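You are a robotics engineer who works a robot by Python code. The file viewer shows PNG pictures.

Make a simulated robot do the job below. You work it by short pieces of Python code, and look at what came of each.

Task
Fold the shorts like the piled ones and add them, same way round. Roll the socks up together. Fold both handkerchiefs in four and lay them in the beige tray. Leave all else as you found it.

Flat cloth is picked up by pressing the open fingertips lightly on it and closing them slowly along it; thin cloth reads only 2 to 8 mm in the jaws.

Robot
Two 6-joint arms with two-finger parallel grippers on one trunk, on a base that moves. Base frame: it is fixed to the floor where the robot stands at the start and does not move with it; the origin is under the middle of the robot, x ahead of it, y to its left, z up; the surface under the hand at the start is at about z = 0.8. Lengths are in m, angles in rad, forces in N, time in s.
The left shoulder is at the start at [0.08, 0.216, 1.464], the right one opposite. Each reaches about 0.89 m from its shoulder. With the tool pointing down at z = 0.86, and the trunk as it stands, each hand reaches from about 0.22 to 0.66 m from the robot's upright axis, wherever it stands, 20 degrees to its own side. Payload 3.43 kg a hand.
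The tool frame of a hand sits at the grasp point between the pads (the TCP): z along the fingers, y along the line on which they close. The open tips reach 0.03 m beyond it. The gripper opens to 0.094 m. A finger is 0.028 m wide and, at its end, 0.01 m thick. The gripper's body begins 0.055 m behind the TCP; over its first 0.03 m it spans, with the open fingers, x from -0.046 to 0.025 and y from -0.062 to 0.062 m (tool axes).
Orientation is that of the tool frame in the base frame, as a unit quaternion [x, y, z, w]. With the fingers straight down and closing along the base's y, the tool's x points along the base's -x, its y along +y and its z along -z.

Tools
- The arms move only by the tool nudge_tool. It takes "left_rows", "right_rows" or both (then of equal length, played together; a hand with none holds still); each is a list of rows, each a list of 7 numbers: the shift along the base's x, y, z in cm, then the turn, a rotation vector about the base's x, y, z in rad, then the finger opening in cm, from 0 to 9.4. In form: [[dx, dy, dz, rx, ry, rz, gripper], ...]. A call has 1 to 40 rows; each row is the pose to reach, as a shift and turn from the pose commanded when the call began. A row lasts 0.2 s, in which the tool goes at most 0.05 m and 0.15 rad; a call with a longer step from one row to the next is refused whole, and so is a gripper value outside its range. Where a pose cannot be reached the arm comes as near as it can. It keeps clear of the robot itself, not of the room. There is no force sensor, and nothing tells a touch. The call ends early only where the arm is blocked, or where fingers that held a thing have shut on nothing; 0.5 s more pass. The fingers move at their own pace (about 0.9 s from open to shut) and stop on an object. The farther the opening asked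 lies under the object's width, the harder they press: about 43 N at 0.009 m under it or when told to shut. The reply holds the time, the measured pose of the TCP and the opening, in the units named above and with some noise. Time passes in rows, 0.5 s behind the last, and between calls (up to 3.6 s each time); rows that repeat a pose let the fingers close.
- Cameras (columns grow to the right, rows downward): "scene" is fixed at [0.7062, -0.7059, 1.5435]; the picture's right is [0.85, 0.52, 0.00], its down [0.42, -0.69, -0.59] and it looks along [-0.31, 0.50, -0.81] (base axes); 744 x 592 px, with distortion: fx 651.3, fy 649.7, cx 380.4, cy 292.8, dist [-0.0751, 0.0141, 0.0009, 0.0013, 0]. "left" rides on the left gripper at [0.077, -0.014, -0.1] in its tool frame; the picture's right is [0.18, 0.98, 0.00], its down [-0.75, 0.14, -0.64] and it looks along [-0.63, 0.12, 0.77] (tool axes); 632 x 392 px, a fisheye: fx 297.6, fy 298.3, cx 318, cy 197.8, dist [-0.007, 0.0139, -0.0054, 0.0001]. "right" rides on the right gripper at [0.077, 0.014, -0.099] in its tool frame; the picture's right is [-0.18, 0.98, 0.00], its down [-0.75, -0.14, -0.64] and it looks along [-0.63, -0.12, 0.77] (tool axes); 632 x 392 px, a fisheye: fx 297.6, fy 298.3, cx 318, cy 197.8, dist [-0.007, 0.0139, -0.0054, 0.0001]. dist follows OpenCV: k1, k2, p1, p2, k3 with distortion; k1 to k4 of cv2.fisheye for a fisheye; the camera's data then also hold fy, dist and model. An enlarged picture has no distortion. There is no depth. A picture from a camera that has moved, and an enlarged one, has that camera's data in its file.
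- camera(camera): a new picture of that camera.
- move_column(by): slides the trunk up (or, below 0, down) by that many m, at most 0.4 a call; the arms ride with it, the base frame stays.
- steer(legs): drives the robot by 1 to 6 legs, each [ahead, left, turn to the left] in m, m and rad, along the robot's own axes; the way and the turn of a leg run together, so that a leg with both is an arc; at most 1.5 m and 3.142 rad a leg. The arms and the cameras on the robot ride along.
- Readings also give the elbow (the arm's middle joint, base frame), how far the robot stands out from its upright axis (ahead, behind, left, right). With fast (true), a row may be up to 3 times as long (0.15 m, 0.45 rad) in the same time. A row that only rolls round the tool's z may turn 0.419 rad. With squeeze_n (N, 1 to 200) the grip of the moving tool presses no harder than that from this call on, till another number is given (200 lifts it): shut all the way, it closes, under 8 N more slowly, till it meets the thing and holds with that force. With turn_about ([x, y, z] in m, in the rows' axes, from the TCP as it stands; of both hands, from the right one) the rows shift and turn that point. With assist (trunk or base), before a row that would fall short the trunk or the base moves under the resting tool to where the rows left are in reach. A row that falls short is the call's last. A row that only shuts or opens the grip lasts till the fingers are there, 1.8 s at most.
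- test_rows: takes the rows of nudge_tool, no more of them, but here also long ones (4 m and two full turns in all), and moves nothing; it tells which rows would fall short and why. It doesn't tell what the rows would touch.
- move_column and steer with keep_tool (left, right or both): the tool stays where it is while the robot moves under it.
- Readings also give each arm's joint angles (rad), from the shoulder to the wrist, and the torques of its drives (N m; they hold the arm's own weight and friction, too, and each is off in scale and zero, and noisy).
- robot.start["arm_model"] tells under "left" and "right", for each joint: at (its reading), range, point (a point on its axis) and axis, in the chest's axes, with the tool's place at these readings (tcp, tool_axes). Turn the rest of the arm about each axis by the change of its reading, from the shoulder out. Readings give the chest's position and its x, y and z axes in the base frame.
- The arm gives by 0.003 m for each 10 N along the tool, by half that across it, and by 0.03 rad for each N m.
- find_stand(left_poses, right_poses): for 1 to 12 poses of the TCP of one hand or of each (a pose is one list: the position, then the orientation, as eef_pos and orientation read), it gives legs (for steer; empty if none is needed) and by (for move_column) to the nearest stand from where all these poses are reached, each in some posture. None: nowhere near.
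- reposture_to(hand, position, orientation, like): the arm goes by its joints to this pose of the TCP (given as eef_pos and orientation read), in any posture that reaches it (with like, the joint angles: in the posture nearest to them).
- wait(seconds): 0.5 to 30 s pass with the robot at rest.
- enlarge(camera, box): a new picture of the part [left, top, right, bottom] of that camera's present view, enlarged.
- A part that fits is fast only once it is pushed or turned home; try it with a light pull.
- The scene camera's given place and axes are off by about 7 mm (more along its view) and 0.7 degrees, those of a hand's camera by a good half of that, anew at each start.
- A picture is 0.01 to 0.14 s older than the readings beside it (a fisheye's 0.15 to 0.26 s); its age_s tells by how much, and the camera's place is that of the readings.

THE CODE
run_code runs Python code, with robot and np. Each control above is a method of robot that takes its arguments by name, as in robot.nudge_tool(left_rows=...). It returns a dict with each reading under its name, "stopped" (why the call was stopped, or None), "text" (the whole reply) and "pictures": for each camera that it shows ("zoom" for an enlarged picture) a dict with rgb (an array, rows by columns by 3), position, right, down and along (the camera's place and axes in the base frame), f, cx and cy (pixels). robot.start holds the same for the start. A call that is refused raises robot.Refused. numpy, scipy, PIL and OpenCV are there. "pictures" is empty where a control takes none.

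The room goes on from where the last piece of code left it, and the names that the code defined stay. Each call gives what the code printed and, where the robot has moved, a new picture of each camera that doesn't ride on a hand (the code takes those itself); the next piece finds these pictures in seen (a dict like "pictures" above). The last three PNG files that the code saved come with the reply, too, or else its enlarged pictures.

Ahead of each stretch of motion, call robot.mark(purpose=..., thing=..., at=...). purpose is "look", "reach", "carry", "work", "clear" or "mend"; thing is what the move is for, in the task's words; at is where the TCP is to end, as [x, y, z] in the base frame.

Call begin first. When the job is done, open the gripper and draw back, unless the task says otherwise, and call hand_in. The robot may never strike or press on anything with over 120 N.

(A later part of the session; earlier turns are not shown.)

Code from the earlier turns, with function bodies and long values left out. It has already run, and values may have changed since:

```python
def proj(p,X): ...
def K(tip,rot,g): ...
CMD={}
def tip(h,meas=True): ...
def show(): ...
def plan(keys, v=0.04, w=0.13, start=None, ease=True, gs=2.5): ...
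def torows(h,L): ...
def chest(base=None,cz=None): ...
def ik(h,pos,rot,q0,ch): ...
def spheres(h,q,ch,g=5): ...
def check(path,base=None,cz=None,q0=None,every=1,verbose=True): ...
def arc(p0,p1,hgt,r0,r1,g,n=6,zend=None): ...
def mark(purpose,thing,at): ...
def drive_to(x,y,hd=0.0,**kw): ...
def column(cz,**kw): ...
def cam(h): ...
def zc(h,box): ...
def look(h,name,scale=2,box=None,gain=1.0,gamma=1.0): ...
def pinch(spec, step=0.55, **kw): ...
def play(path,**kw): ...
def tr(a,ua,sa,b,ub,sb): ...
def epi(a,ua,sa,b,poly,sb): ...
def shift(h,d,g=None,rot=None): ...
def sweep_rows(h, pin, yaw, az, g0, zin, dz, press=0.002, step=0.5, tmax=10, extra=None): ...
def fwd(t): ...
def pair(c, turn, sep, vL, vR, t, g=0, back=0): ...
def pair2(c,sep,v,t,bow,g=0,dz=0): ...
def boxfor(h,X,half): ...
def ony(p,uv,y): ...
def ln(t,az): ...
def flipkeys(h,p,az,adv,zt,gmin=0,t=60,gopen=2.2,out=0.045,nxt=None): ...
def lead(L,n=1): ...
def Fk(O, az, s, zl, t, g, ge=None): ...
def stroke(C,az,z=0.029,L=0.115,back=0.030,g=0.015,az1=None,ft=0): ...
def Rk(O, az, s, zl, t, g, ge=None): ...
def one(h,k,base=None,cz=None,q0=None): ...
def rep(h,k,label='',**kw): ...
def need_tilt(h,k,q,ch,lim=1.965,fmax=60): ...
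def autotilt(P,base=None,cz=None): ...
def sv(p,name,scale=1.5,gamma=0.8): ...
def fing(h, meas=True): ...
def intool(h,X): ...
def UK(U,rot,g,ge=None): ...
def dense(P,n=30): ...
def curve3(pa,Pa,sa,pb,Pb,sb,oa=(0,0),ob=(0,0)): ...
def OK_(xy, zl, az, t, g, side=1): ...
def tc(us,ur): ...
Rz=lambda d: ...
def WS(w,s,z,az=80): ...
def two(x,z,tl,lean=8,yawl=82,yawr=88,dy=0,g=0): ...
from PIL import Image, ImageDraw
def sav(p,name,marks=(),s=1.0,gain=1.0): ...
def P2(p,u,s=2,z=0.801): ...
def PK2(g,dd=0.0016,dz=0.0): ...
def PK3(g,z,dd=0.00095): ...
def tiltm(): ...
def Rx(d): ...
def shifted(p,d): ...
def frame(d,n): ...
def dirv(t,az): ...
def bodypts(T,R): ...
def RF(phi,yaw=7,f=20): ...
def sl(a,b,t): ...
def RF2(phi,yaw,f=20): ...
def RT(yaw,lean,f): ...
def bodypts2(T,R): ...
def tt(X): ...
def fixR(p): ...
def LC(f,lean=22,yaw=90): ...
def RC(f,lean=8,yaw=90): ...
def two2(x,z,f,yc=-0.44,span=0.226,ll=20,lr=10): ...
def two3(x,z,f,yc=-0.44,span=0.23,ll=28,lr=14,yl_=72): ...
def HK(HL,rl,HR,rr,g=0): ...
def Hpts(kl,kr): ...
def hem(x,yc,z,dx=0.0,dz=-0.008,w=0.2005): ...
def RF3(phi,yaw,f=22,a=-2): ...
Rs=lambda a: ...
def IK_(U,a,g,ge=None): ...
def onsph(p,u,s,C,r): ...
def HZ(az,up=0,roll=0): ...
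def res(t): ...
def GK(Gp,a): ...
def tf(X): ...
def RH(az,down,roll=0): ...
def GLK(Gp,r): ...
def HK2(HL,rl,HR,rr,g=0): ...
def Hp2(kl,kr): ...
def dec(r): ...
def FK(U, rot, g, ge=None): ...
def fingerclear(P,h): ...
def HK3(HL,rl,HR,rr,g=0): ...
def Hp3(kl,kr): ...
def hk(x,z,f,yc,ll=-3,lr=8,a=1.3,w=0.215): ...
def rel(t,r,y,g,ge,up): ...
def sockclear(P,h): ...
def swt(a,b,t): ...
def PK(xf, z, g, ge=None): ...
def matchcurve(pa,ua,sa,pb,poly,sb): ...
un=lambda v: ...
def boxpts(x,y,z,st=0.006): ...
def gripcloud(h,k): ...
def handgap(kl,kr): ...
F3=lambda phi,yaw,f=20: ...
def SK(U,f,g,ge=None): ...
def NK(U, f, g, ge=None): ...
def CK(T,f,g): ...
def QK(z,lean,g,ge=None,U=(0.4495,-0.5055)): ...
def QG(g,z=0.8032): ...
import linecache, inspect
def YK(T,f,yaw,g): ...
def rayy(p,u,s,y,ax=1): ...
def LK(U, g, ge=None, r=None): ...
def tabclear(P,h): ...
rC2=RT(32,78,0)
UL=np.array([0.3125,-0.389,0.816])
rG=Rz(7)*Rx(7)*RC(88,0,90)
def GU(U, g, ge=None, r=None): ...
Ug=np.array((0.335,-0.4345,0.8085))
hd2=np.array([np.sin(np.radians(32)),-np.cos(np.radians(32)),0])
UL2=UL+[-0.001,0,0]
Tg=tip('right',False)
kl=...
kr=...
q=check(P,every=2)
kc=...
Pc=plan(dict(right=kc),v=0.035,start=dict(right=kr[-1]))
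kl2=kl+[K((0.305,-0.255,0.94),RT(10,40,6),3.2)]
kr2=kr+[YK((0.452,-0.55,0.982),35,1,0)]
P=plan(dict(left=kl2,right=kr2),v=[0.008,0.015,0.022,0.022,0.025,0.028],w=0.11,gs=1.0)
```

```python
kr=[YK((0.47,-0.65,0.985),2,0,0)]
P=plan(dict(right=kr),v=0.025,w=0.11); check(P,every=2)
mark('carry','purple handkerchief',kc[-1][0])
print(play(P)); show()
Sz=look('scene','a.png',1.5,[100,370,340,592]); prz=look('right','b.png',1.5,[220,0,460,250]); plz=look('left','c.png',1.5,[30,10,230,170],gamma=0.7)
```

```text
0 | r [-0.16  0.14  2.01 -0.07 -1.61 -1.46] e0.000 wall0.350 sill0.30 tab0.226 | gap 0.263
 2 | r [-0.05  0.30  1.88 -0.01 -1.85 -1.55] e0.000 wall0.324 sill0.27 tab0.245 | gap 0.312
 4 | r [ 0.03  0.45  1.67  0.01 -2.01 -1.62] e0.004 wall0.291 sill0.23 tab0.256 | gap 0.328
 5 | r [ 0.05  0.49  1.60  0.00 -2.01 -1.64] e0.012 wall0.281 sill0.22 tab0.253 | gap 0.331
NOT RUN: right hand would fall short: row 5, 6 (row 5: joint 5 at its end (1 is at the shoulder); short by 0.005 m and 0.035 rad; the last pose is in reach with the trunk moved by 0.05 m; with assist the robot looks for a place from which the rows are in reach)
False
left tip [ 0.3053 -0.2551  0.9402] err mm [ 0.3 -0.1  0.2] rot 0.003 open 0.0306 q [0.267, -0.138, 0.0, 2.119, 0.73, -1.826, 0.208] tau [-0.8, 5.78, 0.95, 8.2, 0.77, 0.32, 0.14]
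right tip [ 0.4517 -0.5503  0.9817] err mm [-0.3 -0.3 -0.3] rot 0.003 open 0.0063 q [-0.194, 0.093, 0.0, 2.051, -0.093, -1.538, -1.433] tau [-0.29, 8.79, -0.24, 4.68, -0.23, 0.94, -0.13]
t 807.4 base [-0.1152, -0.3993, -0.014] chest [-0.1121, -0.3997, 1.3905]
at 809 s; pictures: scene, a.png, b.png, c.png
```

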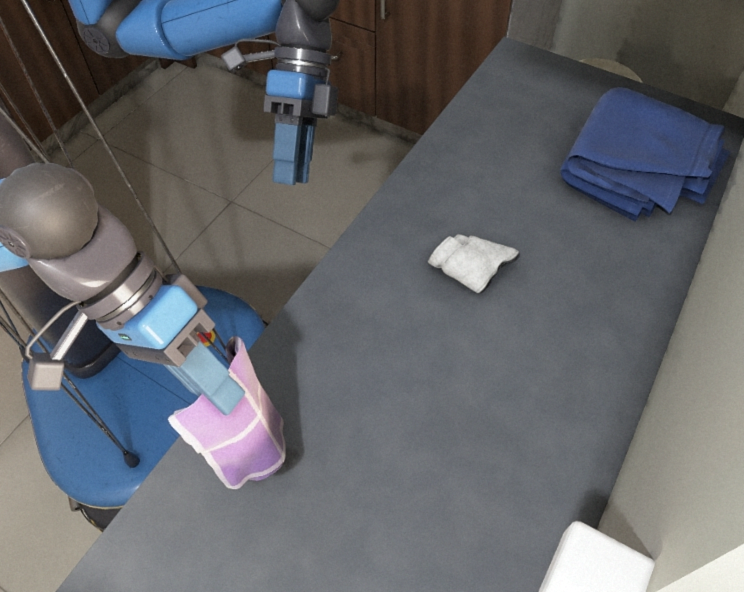

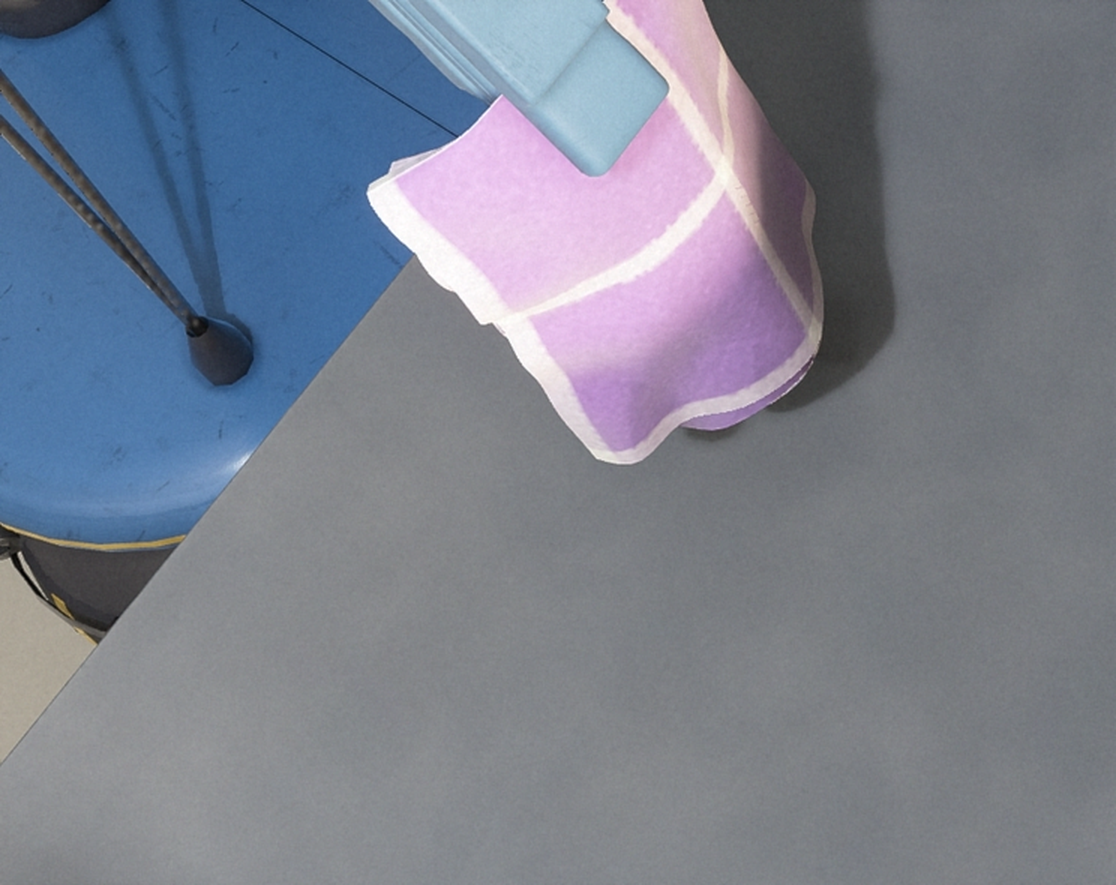

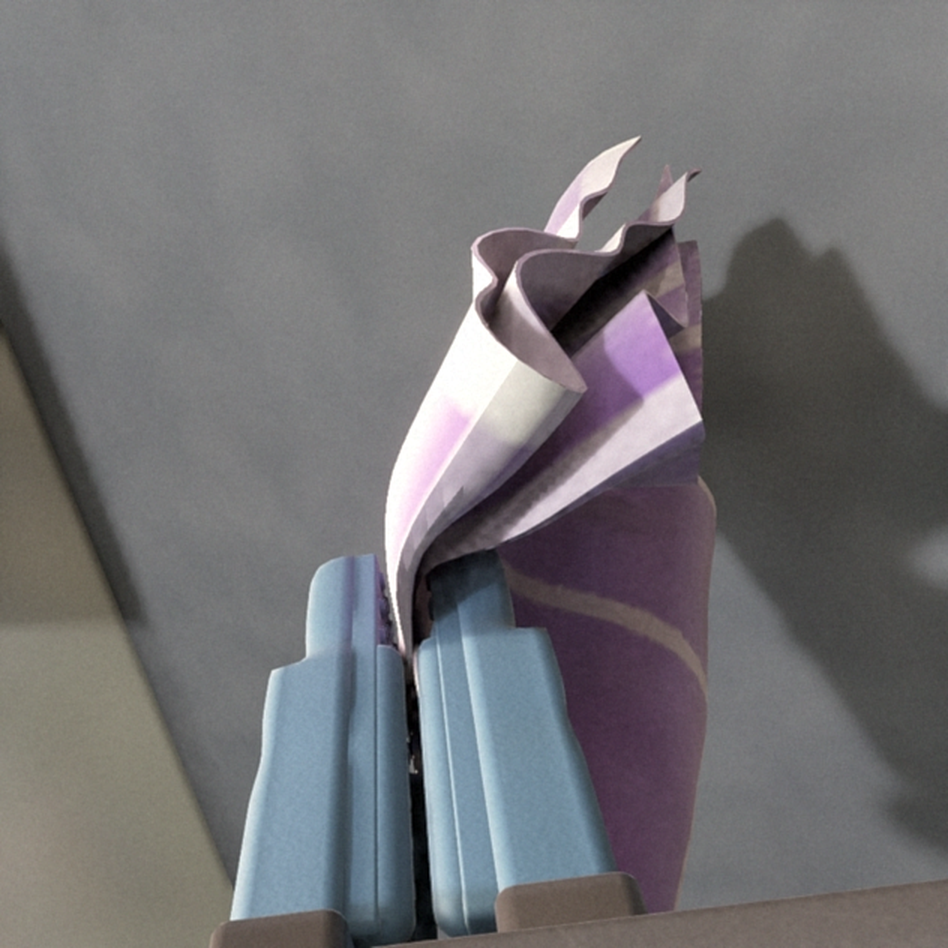

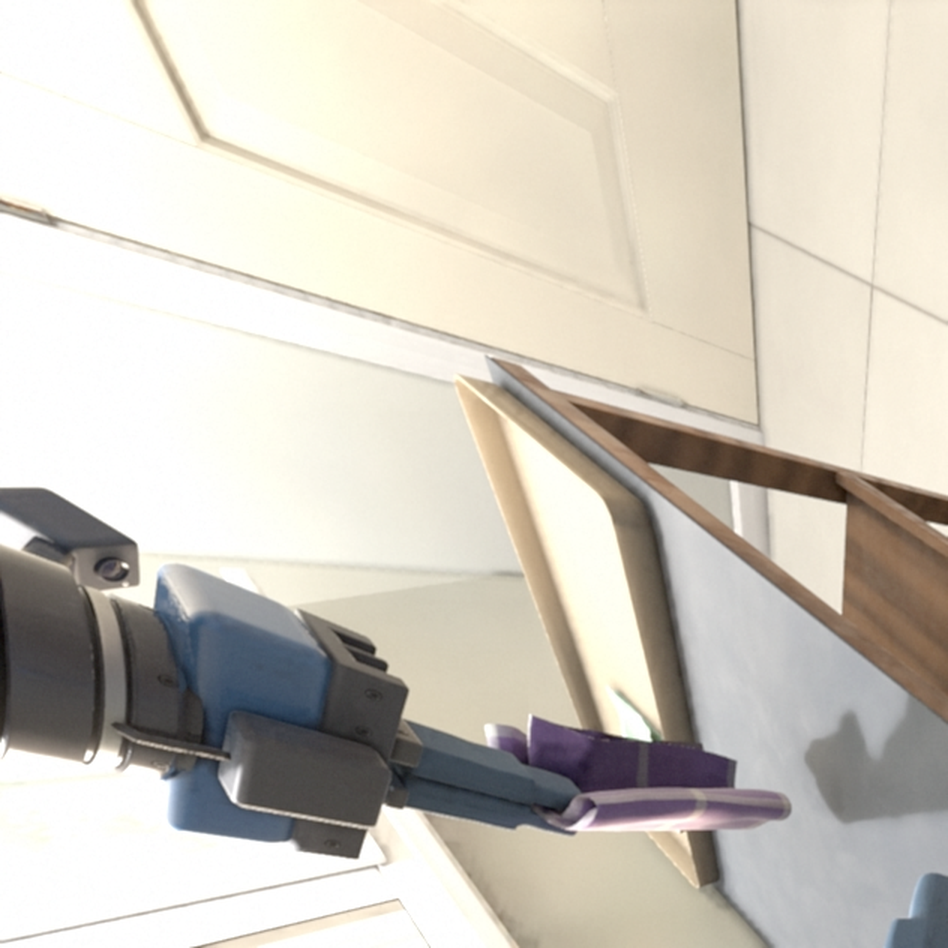

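```python
lay=[YK((0.55,-0.928,0.98),2,0,0),YK((0.555,-0.928,0.93),3,0,0),YK((0.51,-0.928,0.88),15,0,0),YK((0.452,-0.928,0.818),33,0,0)]
for B,cz in [((-0.115,-0.40,-0.014),1.39),((-0.08,-0.60,-0.014),1.39),((-0.03,-0.68,-0.014),1.39),((-0.03,-0.68,-0.014),1.47),((-0.06,-0.68,-0.014),1.45),((-0.035,-0.68,-0.014),1.50)]:
    print(B,cz); check({'right':lay},base=B,cz=cz)
for cz in (1.43,1.47,1.50):
    check({'right':[YK((0.47,-0.65,0.98),2,0,0)]},cz=cz)
```

```text
(-0.115, -0.4, -0.014) 1.39
 0 | r [ 0.48  1.13  0.40  0.02 -1.49 -2.06] e0.000 wall0.202 sill0.14 tab0.257 | gap 0.516
 1 | r [ 0.48  1.14  0.22  0.03 -1.28 -2.07] e0.009 wall0.207 sill0.15 tab0.207 | gap 0.518
 2 | r [ 0.56  1.12  0.03  0.18 -1.03 -2.23] e0.028 wall0.245 sill0.19 tab0.140 | gap 0.537
 3 | r [ 0.73  0.92  0.03  0.69 -0.81 -2.82] e0.062 wall0.324 sill0.30 tab0.033 | gap 0.545
(-0.08, -0.6, -0.014) 1.39
 0 | r [ 0.19  0.65  1.32  0.01 -1.94 -1.77] e0.000 wall0.202 sill0.14 tab0.257 | gap 0.366
 1 | r [ 0.19  0.62  1.21  0.01 -1.78 -1.77] e0.000 wall0.199 sill0.14 tab0.206 | gap 0.364
 2 | r [ 0.23  0.32  1.52  0.06 -1.59 -1.80] e0.000 wall0.268 sill0.21 tab0.145 | gap 0.363
 3 | r [ 0.31 -0.03  1.68  0.20 -1.11 -1.94] e0.000 wall0.352 sill0.32 tab0.059 | gap 0.321
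(-0.03, -0.68, -0.014) 1.39
 0 | r [ 0.05  0.47  1.62  0.00 -2.01 -1.63] e0.012 wall0.201 sill0.14 tab0.248 | gap 0.330
 1 | r [ 0.05  0.44  1.52  0.00 -1.91 -1.63] e0.000 wall0.199 sill0.14 tab0.206 | gap 0.326
 2 | r [ 0.06  0.15  1.75  0.02 -1.64 -1.64] e0.000 wall0.268 sill0.21 tab0.145 | gap 0.324
 3 | r [ 0.10 -0.21  1.86  0.07 -1.07 -1.70] e0.000 wall0.352 sill0.32 tab0.059 | gap 0.309
(-0.03, -0.68, -0.014) 1.47
 0 | r [ 0.05  0.42  1.45  0.00 -1.84 -1.63] e0.000 wall0.202 sill0.14 tab0.257 | gap 0.324
 1 | r [ 0.05  0.41  1.32  0.00 -1.67 -1.63] e0.000 wall0.199 sill0.14 tab0.206 | gap 0.318
 2 | r [ 0.06  0.13  1.53  0.02 -1.40 -1.65] e0.000 wall0.268 sill0.21 tab0.145 | gap 0.316
 3 | r [ 0.10 -0.18  1.57  0.08 -0.82 -1.72] e0.000 wall0.352 sill0.32 tab0.059 | gap 0.309
(-0.06, -0.68, -0.014) 1.45
 0 | r [ 0.05  0.52  1.36  0.00 -1.84 -1.63] e0.000 wall0.202 sill0.14 tab0.257 | gap 0.326
 1 | r [ 0.05  0.50  1.23  0.00 -1.68 -1.63] e0.000 wall0.199 sill0.14 tab0.206 | gap 0.321
 2 | r [ 0.06  0.22  1.48  0.02 -1.43 -1.64] e0.000 wall0.268 sill0.21 tab0.145 | gap 0.316
 3 | r [ 0.09 -0.11  1.57  0.07 -0.89 -1.70] e0.000 wall0.352 sill0.32 tab0.059 | gap 0.312
(-0.035, -0.68, -0.014) 1.5
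 0 | r [ 0.05  0.42  1.36  0.00 -1.75 -1.63] e0.000 wall0.202 sill0.14 tab0.257 | gap 0.320
 1 | r [ 0.05  0.42  1.20  0.00 -1.57 -1.63] e0.000 wall0.199 sill0.14 tab0.206 | gap 0.315
 2 | r [ 0.06  0.15  1.41  0.02 -1.30 -1.65] e0.000 wall0.268 sill0.21 tab0.145 | gap 0.312
 3 | r [ 0.10 -0.13  1.43  0.09 -0.73 -1.73] e0.000 wall0.352 sill0.32 tab0.059 | gap 0.311
 0 | r [ 0.05  0.46  1.52  0.00 -1.94 -1.64] e0.000 wall0.282 sill0.22 tab0.257 | gap 0.329
 0 | r [ 0.05  0.44  1.43  0.00 -1.83 -1.64] e0.000 wall0.282 sill0.22 tab0.257 | gap 0.325
 0 | r [ 0.05  0.42  1.35  0.00 -1.74 -1.64] e0.000 wall0.282 sill0.22 tab0.257 | gap 0.322
at 809 s; pictures: none, as the robot has not moved
```

```python
mark('carry','purple handkerchief',lay[-1][0])
r=column(1.46,keep_tool='right'); print(r.get('stopped'))
CMD['right']=(CMD['right'][0],CMD['right'][1],0.0); CMD['left']=(CMD['left'][0],CMD['left'][1],3.2)
P=plan(dict(right=[YK((0.47,-0.65,0.98),1,0,0)]),v=0.025,w=0.11)
print(play(P)); show()
Sz=look('scene','a.png',1.5,[100,370,340,592]); prz=look('right','b.png',1.5,[220,0,460,250]); plz=look('left','c.png',1.5,[30,10,230,170],gamma=0.7)
```

```text
None
True
left tip [ 0.3056 -0.2549  1.0093] err mm [ 0.3 -0.2  0.1] rot 0.000 open 0.0306 q [0.267, -0.138, 0.0, 2.117, 0.73, -1.824, 0.206] tau [-0.97, 6.56, 1.45, 8.18, 0.8, 0.23, 0.11]
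right tip [ 0.4705 -0.6501  0.9801] err mm [ 0.5 -0.1  0.1] rot 0.004 open 0.0061 q [0.056, 0.447, 0.0, 1.449, 0.005, -1.878, -1.642] tau [-0.33, 14.03, -0.22, 4.52, -0.16, 0.21, -0.18]
t 812.5 base [-0.1152, -0.3993, -0.014] chest [-0.1118, -0.3997, 1.4602]
at 814 s; pictures: scene, a.png, b.png, c.png
```

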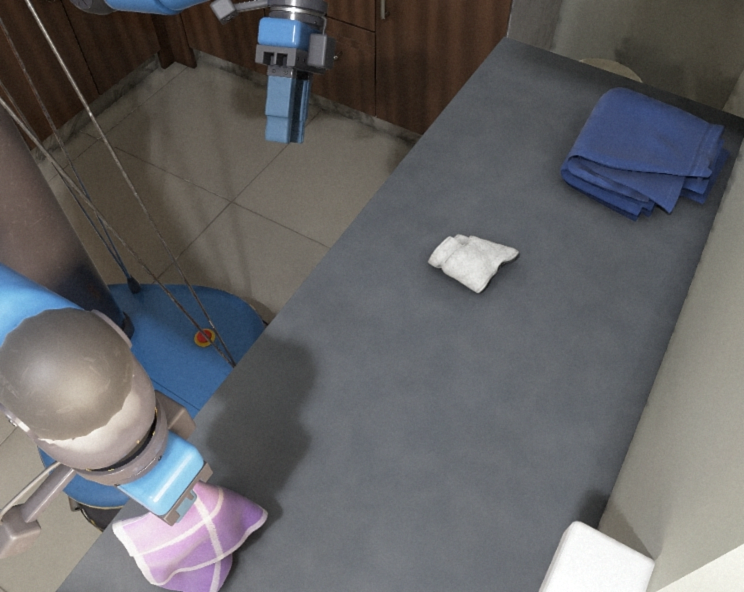

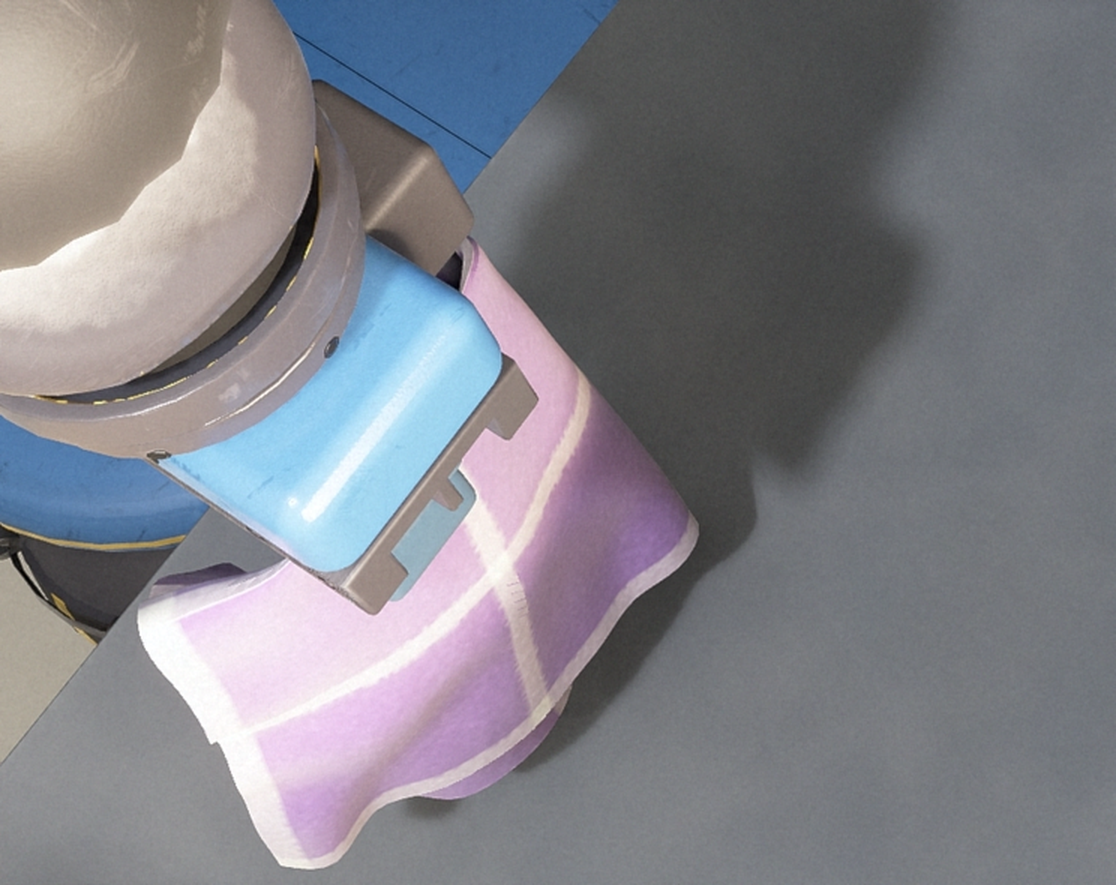

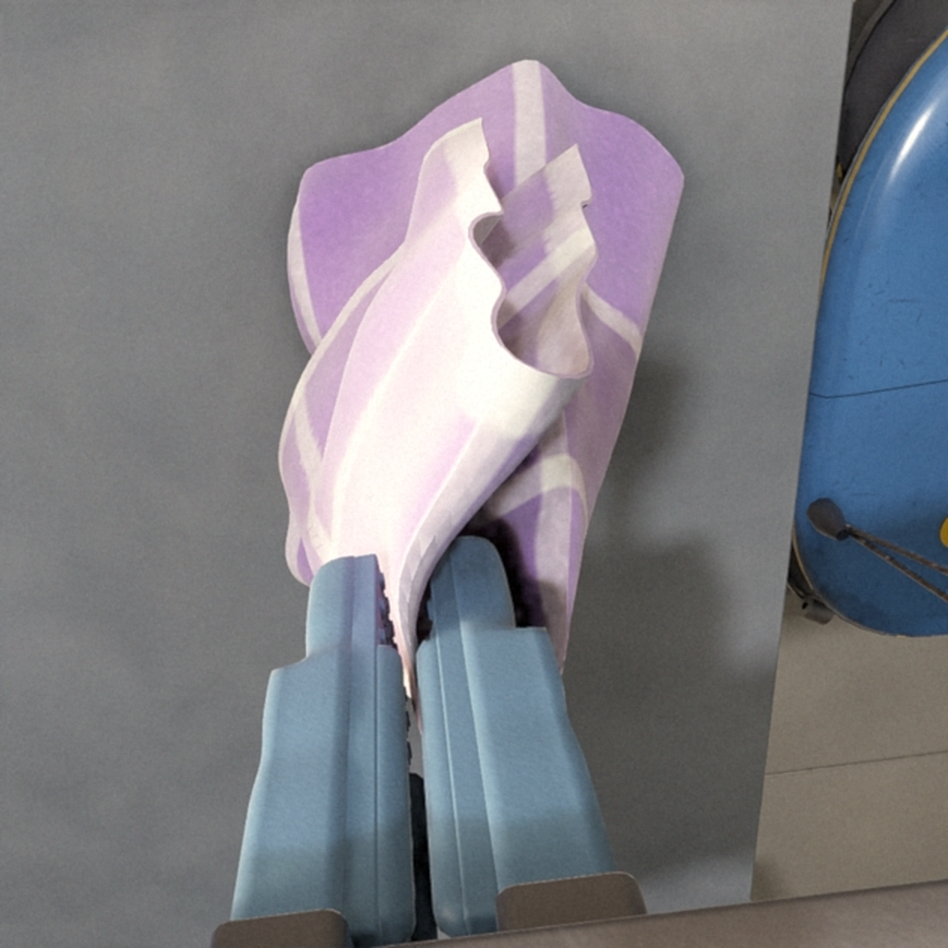

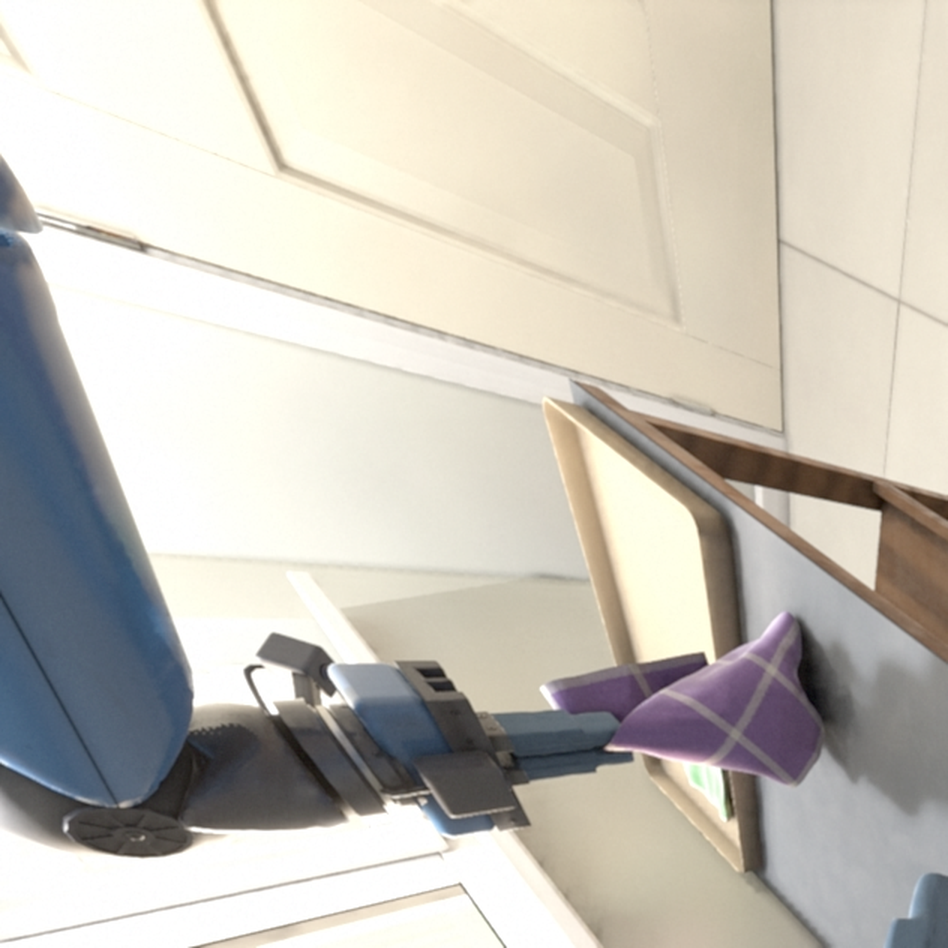

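```python
prf=fixR(prz); Ss=shifted(Sz,[0,-0.0045,0])
print('door floor line',[np.round(P2(plz,u,1.5,0.0),3) for u in [(776,20),(779,240),(783,425)]])
print('tray rim',[np.round(P2(plz,u,1.5,0.835),3) for u in [(545,400),(745,872),(695,515)]],'table corner',P2(plz,(570,382),1.5,0.8))
plz2=look('left','a.png',1.5,[115,105,205,195],gamma=0.75)
pr=look('right','b.png',2)
pl=look('left','c.png',2)
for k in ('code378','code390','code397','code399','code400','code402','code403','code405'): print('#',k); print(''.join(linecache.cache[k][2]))
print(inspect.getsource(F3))
```

```text
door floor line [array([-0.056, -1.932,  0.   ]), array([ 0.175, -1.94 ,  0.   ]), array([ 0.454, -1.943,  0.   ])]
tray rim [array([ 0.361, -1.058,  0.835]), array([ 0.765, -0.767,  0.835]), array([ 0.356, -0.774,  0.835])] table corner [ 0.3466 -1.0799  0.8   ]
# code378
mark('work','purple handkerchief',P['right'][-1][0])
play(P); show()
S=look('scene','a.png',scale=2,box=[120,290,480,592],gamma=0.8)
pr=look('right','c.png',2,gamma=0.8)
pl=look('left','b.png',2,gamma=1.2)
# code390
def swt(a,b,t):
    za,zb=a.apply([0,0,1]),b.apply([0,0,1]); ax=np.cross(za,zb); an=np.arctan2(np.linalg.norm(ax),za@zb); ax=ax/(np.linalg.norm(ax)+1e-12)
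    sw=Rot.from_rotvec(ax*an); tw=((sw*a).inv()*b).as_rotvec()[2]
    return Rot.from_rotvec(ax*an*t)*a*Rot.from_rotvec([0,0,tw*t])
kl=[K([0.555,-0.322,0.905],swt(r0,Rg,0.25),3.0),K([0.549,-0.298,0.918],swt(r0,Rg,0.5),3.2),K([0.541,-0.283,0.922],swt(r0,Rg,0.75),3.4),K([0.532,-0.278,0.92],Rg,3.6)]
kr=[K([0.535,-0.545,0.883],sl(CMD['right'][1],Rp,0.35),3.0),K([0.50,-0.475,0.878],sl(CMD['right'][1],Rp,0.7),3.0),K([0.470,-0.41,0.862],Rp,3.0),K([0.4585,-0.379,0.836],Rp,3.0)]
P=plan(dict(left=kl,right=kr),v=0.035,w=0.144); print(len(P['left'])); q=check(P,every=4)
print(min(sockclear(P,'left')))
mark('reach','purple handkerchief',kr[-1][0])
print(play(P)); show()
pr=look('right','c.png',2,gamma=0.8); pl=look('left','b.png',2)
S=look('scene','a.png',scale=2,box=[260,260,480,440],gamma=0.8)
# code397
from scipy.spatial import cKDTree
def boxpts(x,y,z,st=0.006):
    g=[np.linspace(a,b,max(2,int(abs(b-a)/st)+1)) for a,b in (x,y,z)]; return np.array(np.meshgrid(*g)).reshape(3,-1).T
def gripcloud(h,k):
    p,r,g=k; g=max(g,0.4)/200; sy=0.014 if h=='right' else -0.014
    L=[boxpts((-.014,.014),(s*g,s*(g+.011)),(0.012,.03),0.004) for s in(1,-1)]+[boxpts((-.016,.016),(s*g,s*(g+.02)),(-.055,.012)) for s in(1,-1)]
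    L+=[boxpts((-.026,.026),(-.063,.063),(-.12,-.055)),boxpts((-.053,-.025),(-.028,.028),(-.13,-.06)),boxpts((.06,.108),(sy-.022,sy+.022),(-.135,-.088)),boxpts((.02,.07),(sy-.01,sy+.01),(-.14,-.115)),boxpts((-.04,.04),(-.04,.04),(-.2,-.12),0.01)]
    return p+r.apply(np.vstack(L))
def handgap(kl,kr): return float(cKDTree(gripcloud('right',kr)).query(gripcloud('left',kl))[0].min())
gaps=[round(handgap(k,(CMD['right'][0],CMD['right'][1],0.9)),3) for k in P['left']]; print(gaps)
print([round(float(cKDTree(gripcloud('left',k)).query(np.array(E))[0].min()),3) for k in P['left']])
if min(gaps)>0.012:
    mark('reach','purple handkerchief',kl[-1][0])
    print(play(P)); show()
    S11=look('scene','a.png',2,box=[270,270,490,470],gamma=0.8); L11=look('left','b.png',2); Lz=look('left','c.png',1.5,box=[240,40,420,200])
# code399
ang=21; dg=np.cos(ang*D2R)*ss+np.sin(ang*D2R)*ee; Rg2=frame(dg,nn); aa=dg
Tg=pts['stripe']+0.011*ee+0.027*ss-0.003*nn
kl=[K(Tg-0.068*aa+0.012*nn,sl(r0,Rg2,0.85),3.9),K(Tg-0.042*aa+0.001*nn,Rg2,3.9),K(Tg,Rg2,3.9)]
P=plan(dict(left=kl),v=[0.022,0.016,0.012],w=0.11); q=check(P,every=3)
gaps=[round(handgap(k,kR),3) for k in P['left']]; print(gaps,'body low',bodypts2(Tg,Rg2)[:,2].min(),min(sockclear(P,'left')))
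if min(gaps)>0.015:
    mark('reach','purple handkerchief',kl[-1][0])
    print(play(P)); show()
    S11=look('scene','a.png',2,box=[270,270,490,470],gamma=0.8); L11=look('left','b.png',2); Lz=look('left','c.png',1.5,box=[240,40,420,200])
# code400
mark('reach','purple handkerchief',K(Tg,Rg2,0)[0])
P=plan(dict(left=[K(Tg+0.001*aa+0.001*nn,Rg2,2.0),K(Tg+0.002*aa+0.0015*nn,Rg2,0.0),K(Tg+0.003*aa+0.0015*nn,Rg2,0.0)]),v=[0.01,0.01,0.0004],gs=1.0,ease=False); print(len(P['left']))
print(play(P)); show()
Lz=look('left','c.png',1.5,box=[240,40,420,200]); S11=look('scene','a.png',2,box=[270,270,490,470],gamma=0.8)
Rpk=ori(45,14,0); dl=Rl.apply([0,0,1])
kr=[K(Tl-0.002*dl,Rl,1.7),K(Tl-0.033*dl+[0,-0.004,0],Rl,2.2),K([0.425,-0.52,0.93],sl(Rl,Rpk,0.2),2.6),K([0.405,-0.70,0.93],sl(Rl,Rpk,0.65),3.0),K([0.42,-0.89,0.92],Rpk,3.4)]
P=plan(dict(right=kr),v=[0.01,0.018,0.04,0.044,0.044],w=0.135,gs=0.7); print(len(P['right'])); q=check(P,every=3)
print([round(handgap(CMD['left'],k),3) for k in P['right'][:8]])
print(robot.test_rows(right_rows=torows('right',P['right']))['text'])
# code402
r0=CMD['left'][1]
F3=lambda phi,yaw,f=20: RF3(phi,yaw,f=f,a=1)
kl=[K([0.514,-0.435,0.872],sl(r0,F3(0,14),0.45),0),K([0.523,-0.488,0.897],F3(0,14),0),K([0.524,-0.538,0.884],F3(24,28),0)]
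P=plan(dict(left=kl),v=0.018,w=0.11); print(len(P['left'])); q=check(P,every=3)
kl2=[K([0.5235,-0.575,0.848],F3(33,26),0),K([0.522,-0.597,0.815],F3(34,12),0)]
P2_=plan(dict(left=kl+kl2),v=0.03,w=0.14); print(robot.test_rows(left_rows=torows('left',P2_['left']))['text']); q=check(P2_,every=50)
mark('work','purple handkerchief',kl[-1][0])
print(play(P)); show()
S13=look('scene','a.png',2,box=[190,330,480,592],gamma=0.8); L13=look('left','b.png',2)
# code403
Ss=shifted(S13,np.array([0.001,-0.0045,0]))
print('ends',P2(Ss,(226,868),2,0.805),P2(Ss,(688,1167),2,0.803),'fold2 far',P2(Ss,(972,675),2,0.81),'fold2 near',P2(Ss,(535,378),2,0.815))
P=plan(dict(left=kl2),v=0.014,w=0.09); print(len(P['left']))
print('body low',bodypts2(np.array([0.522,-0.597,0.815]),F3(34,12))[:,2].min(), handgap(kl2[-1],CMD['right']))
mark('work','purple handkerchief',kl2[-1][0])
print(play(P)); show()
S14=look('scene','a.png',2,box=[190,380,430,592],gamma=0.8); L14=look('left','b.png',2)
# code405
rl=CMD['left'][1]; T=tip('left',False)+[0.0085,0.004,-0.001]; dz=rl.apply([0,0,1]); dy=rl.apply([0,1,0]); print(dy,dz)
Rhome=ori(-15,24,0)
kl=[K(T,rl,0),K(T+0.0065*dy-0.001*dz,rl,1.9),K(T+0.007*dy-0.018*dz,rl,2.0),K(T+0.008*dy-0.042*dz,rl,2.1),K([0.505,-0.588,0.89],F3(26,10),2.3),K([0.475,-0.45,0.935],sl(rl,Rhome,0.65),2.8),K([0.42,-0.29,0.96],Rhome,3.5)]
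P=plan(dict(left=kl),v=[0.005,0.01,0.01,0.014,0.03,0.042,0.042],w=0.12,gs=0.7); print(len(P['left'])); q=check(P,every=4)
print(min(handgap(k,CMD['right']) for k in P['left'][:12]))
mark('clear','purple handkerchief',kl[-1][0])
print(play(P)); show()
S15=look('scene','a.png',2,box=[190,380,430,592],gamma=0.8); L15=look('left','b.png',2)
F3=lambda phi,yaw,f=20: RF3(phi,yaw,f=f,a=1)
at 815 s; pictures: a.png, b.png, c.png
```

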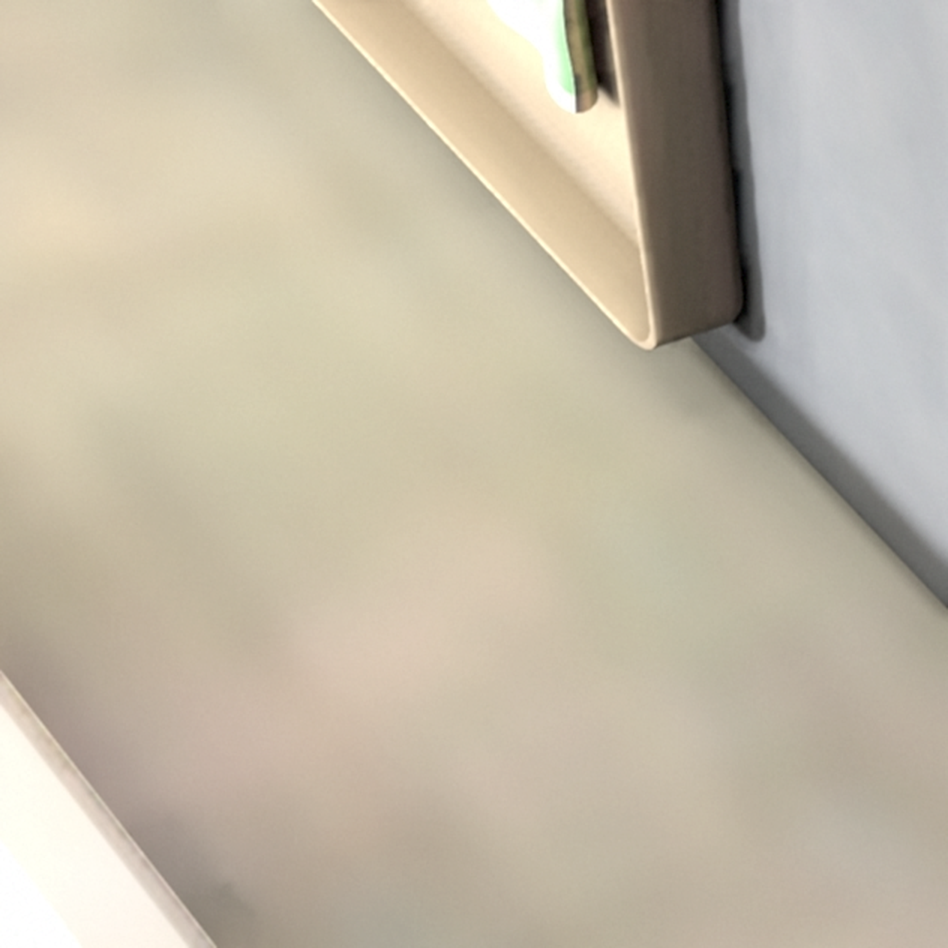

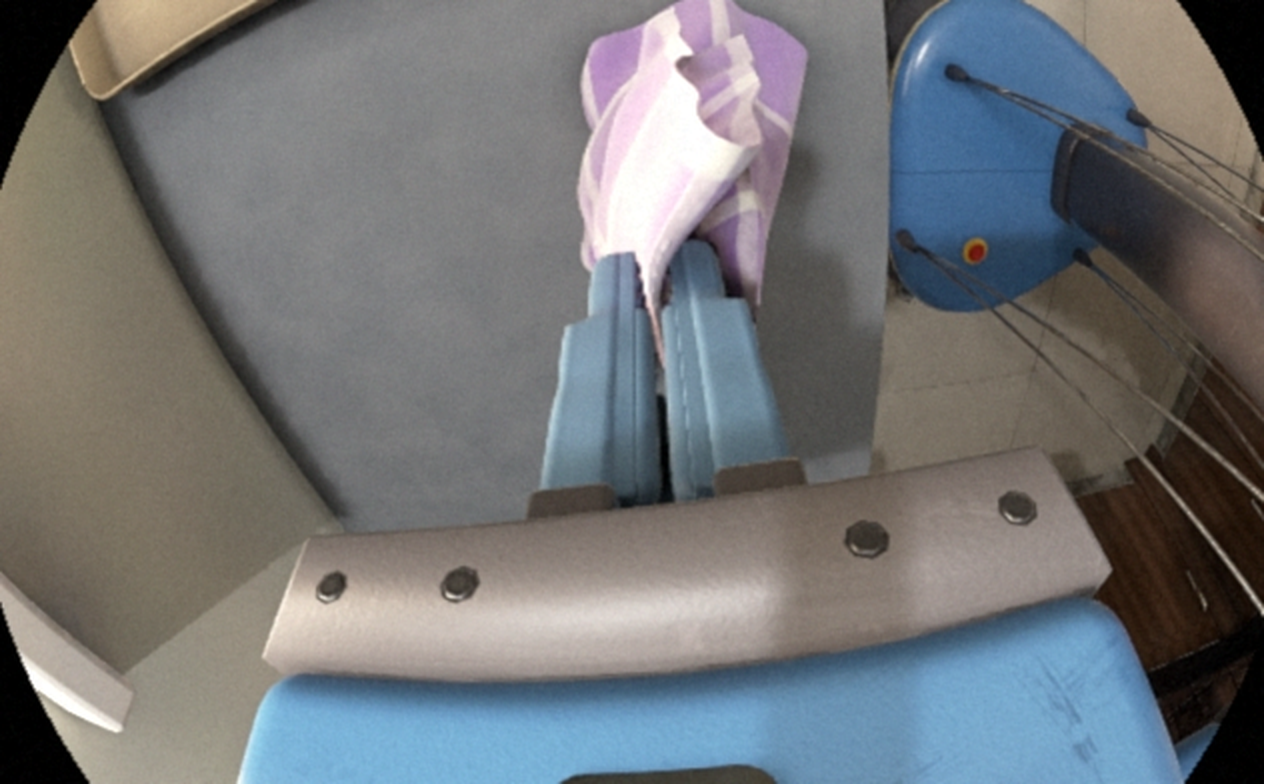

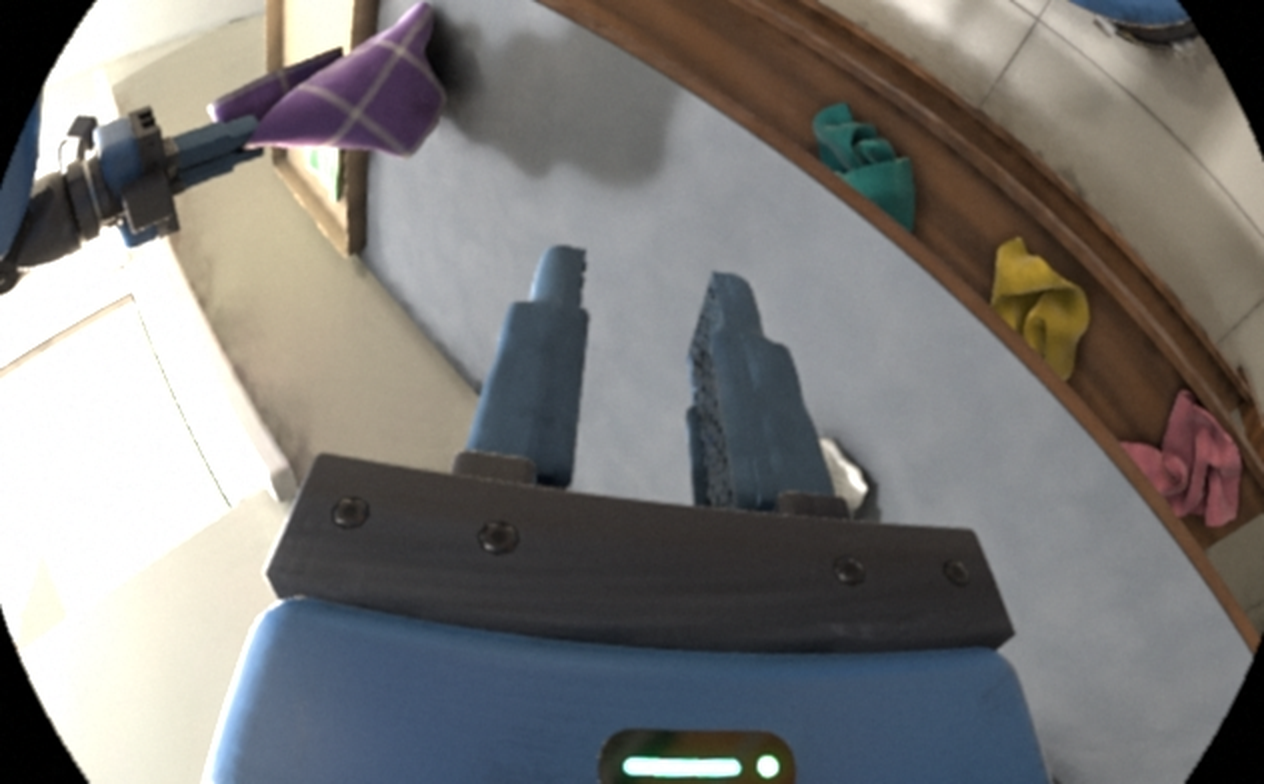

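```python
plz=look('left','a.png',1.5,[95,0,235,100],gamma=0.7)
prz=look('right','b.png',1.5,[270,0,430,160],gain=0.9); prf=fixR(prz)
```

```text
at 815 s; pictures: a.png, b.png
```

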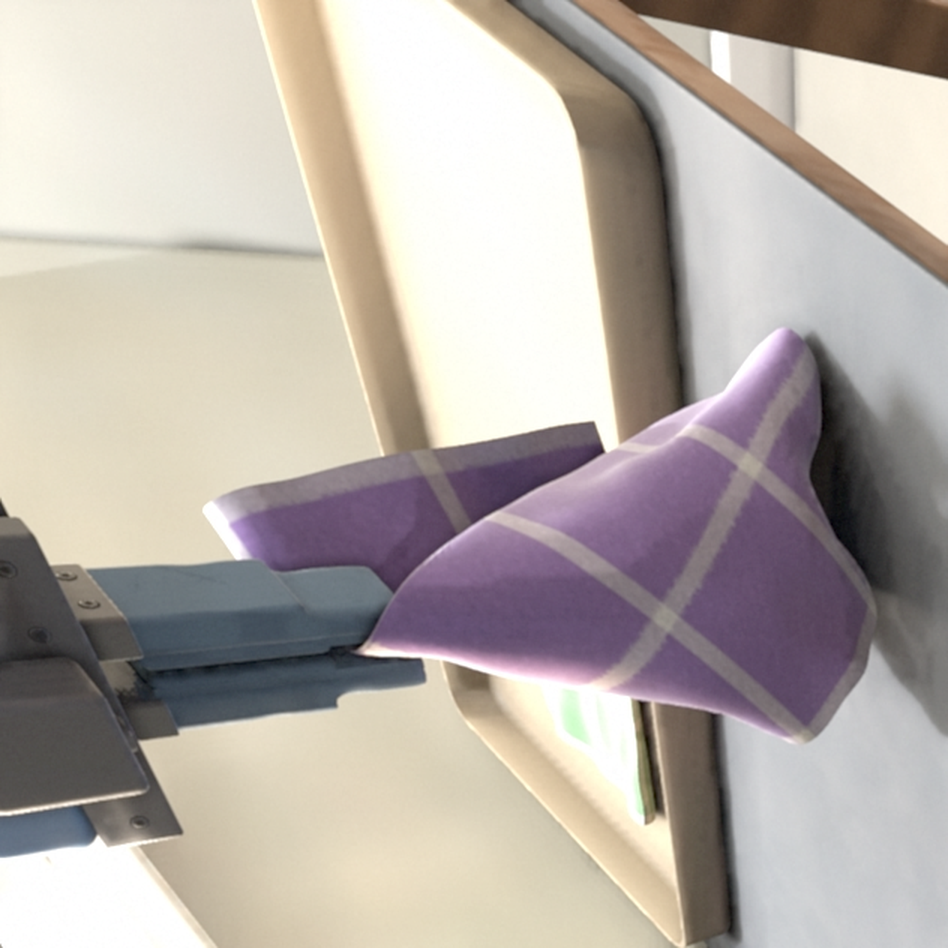

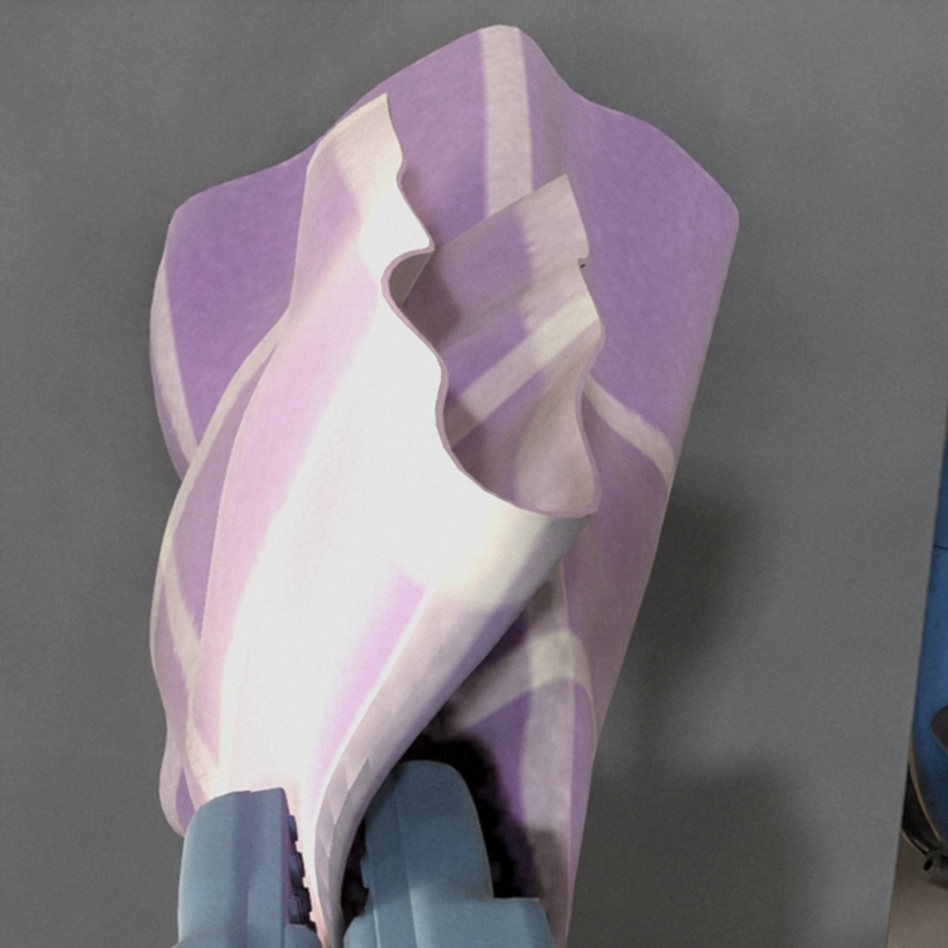

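```python
print('L1 long stripe end',matchcurve(plz,(806,358),1.5,prf,[(600,110),(680,150),(738,210),(700,380)],1.5))
print('top bump',matchcurve(plz,(787,328),1.5,prf,[(500,28),(600,110),(680,150),(738,210),(700,380)],1.5))
print('cross stripe',matchcurve(prf,(668,465),1.5,plz,[(620,447),(690,430),(750,465)],1.5))
print('centre stripe2',matchcurve(prf,(585,690),1.5,plz,[(470,530),(490,518),(560,550)],1.5))
print('far fold end',tr(Ss,(697,525),1.5,plz,(803,740),1.5),'apex',tr(Ss,(468,238),1.5,plz,(358,652),1.5),'long stripe at fold',tr(Ss,(585,385),1.5,plz,(600,688),1.5))
print('upper end',tr(plz,(205,508),1.5,prf,(570,518),1.5),'L3 corner',tr(plz,(594,423),1.5,prf,(567,175),1.5))
for z in (0.80,0.81,0.82,0.83,0.85):
    print(z,'centre end',np.round(P2(prf,(500,28),1.5,z),3),'right',np.round(P2(prf,(738,210),1.5,z),3),'left',np.round(P2(prf,(175,210),1.5,z),3),'L:hem',np.round(P2(plz,(875,610),1.5,z),3),'L:stripe end',np.round(P2(plz,(806,358),1.5,z),3))
for z in (0.84,0.86,0.88,0.90,0.92,0.94):
    print(z,'cross a',np.round(P2(prf,(545,655),1.5,z),3),'cross b',np.round(P2(prf,(590,395),1.5,z),3),'cross c',np.round(P2(prf,(668,465),1.5,z),3),'L(620,447)',np.round(P2(plz,(620,447),1.5,z),3),'L(490,518)',np.round(P2(plz,(490,518),1.5,z),3))
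print(prf['position'],plz['position'])
```

```text
L1 long stripe end (array([ 0.4062, -0.6974,  0.7885]), 0.0, array([613., 117.]))
top bump (array([ 0.3915, -0.6861,  0.804 ]), 0.0, array([709., 180.]))
cross stripe (array([ 0.4117, -0.6551,  0.8649]), 0.0009, array([690., 430.]))
centre stripe2 (array([ 0.4369, -0.6523,  0.9409]), 0.0006, array([490., 518.]))
far fold end (array([ 0.4948, -0.5951,  0.8635]), np.float64(0.0069)) apex (array([ 0.4477, -0.5985,  1.0058]), np.float64(0.0022)) long stripe at fold (array([ 0.4681, -0.5981,  0.9378]), np.float64(0.0002))
upper end (array([ 0.4485, -0.695 ,  1.0099]), np.float64(0.0025)) L3 corner (array([ 0.4289, -0.6999,  0.8787]), np.float64(0.0013))
0.8 centre end [ 0.428 -0.715  0.8  ] right [ 0.385 -0.68   0.8  ] left [ 0.491 -0.699  0.8  ] L:hem [ 0.474 -0.631  0.8  ] L:stripe end [ 0.399 -0.68   0.8  ]
0.81 centre end [ 0.429 -0.715  0.81 ] right [ 0.388 -0.681  0.81 ] left [ 0.49 -0.7   0.81] L:hem [ 0.466 -0.617  0.81 ] L:stripe end [ 0.393 -0.664  0.81 ]
0.82 centre end [ 0.43  -0.716  0.82 ] right [ 0.39  -0.683  0.82 ] left [ 0.489 -0.701  0.82 ] L:hem [ 0.457 -0.603  0.82 ] L:stripe end [ 0.386 -0.649  0.82 ]
0.83 centre end [ 0.431 -0.716  0.83 ] right [ 0.392 -0.684  0.83 ] left [ 0.488 -0.702  0.83 ] L:hem [ 0.448 -0.589  0.83 ] L:stripe end [ 0.38  -0.634  0.83 ]
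0.85 centre end [ 0.433 -0.717  0.85 ] right [ 0.397 -0.688  0.85 ] left [ 0.486 -0.703  0.85 ] L:hem [ 0.431 -0.562  0.85 ] L:stripe end [ 0.368 -0.603  0.85 ]
0.84 cross a [ 0.43  -0.616  0.84 ] cross b [ 0.42  -0.662  0.84 ] cross c [ 0.406 -0.648  0.84 ] L(620,447) [ 0.468 -0.761  0.84 ] L(490,518) [ 0.576 -0.918  0.84 ]
0.86 cross a [ 0.432 -0.624  0.86 ] cross b [ 0.423 -0.667  0.86 ] cross c [ 0.41  -0.654  0.86 ] L(620,447) [ 0.448 -0.72   0.86 ] L(490,518) [ 0.548 -0.866  0.86 ]
0.88 cross a [ 0.435 -0.633  0.88 ] cross b [ 0.426 -0.672  0.88 ] cross c [ 0.414 -0.66   0.88 ] L(620,447) [ 0.429 -0.679  0.88 ] L(490,518) [ 0.521 -0.813  0.88 ]
0.9 cross a [ 0.437 -0.641  0.9  ] cross b [ 0.429 -0.677  0.9  ] cross c [ 0.418 -0.666  0.9  ] L(620,447) [ 0.409 -0.637  0.9  ] L(490,518) [ 0.494 -0.76   0.9  ]
0.92 cross a [ 0.439 -0.649  0.92 ] cross b [ 0.432 -0.682  0.92 ] cross c [ 0.422 -0.672  0.92 ] L(620,447) [ 0.39  -0.596  0.92 ] L(490,518) [ 0.466 -0.707  0.92 ]
0.94 cross a [ 0.441 -0.658  0.94 ] cross b [ 0.434 -0.687  0.94 ] cross c [ 0.426 -0.678  0.94 ] L(620,447) [ 0.371 -0.555  0.94 ] L(490,518) [ 0.439 -0.655  0.94 ]
[ 0.4593 -0.7279  1.1093] [ 0.2049 -0.2048  1.1104]
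at 815 s; pictures: none, as the robot has not moved
```

```python
from PIL import ImageDraw
pr=cam('right'); prF=fixR(pr)
Sw=zc('scene',[80,430,300,592]); Sws=shifted(Sw,[0,-0.0045,0])
def overlay(p,pf,sc,name,pts,zs):
    I=Image.fromarray(p['rgb']).resize((int(p['rgb'].shape[1]*sc),int(p['rgb'].shape[0]*sc)),Image.LANCZOS); d=ImageDraw.Draw(I)
    for (u,c) in pts:
        for z in zs:
            X=P2(plz,u,1.5,z); a=proj(pf,X)*sc
            if np.all(np.isfinite(a)): d.ellipse([a[0]-3,a[1]-3,a[0]+3,a[1]+3],fill=c); d.text((a[0]+5,a[1]-5),'%d'%round(z*100),fill=c)
    I.save(name)
pts=[((787,328),'red'),((690,430),'yellow'),((490,518),'cyan'),((875,610),'lime'),((620,447),'orange')]
zs=np.arange(0.80,1.0,0.02)
prw=zc('right',[250,0,480,200]); overlay(prw,fixR(prw),1.5,'a.png',pts,zs); overlay(Sw,Sws,1.5,'b.png',pts,zs)
```

```text
at 815 s; pictures: a.png, b.png
```

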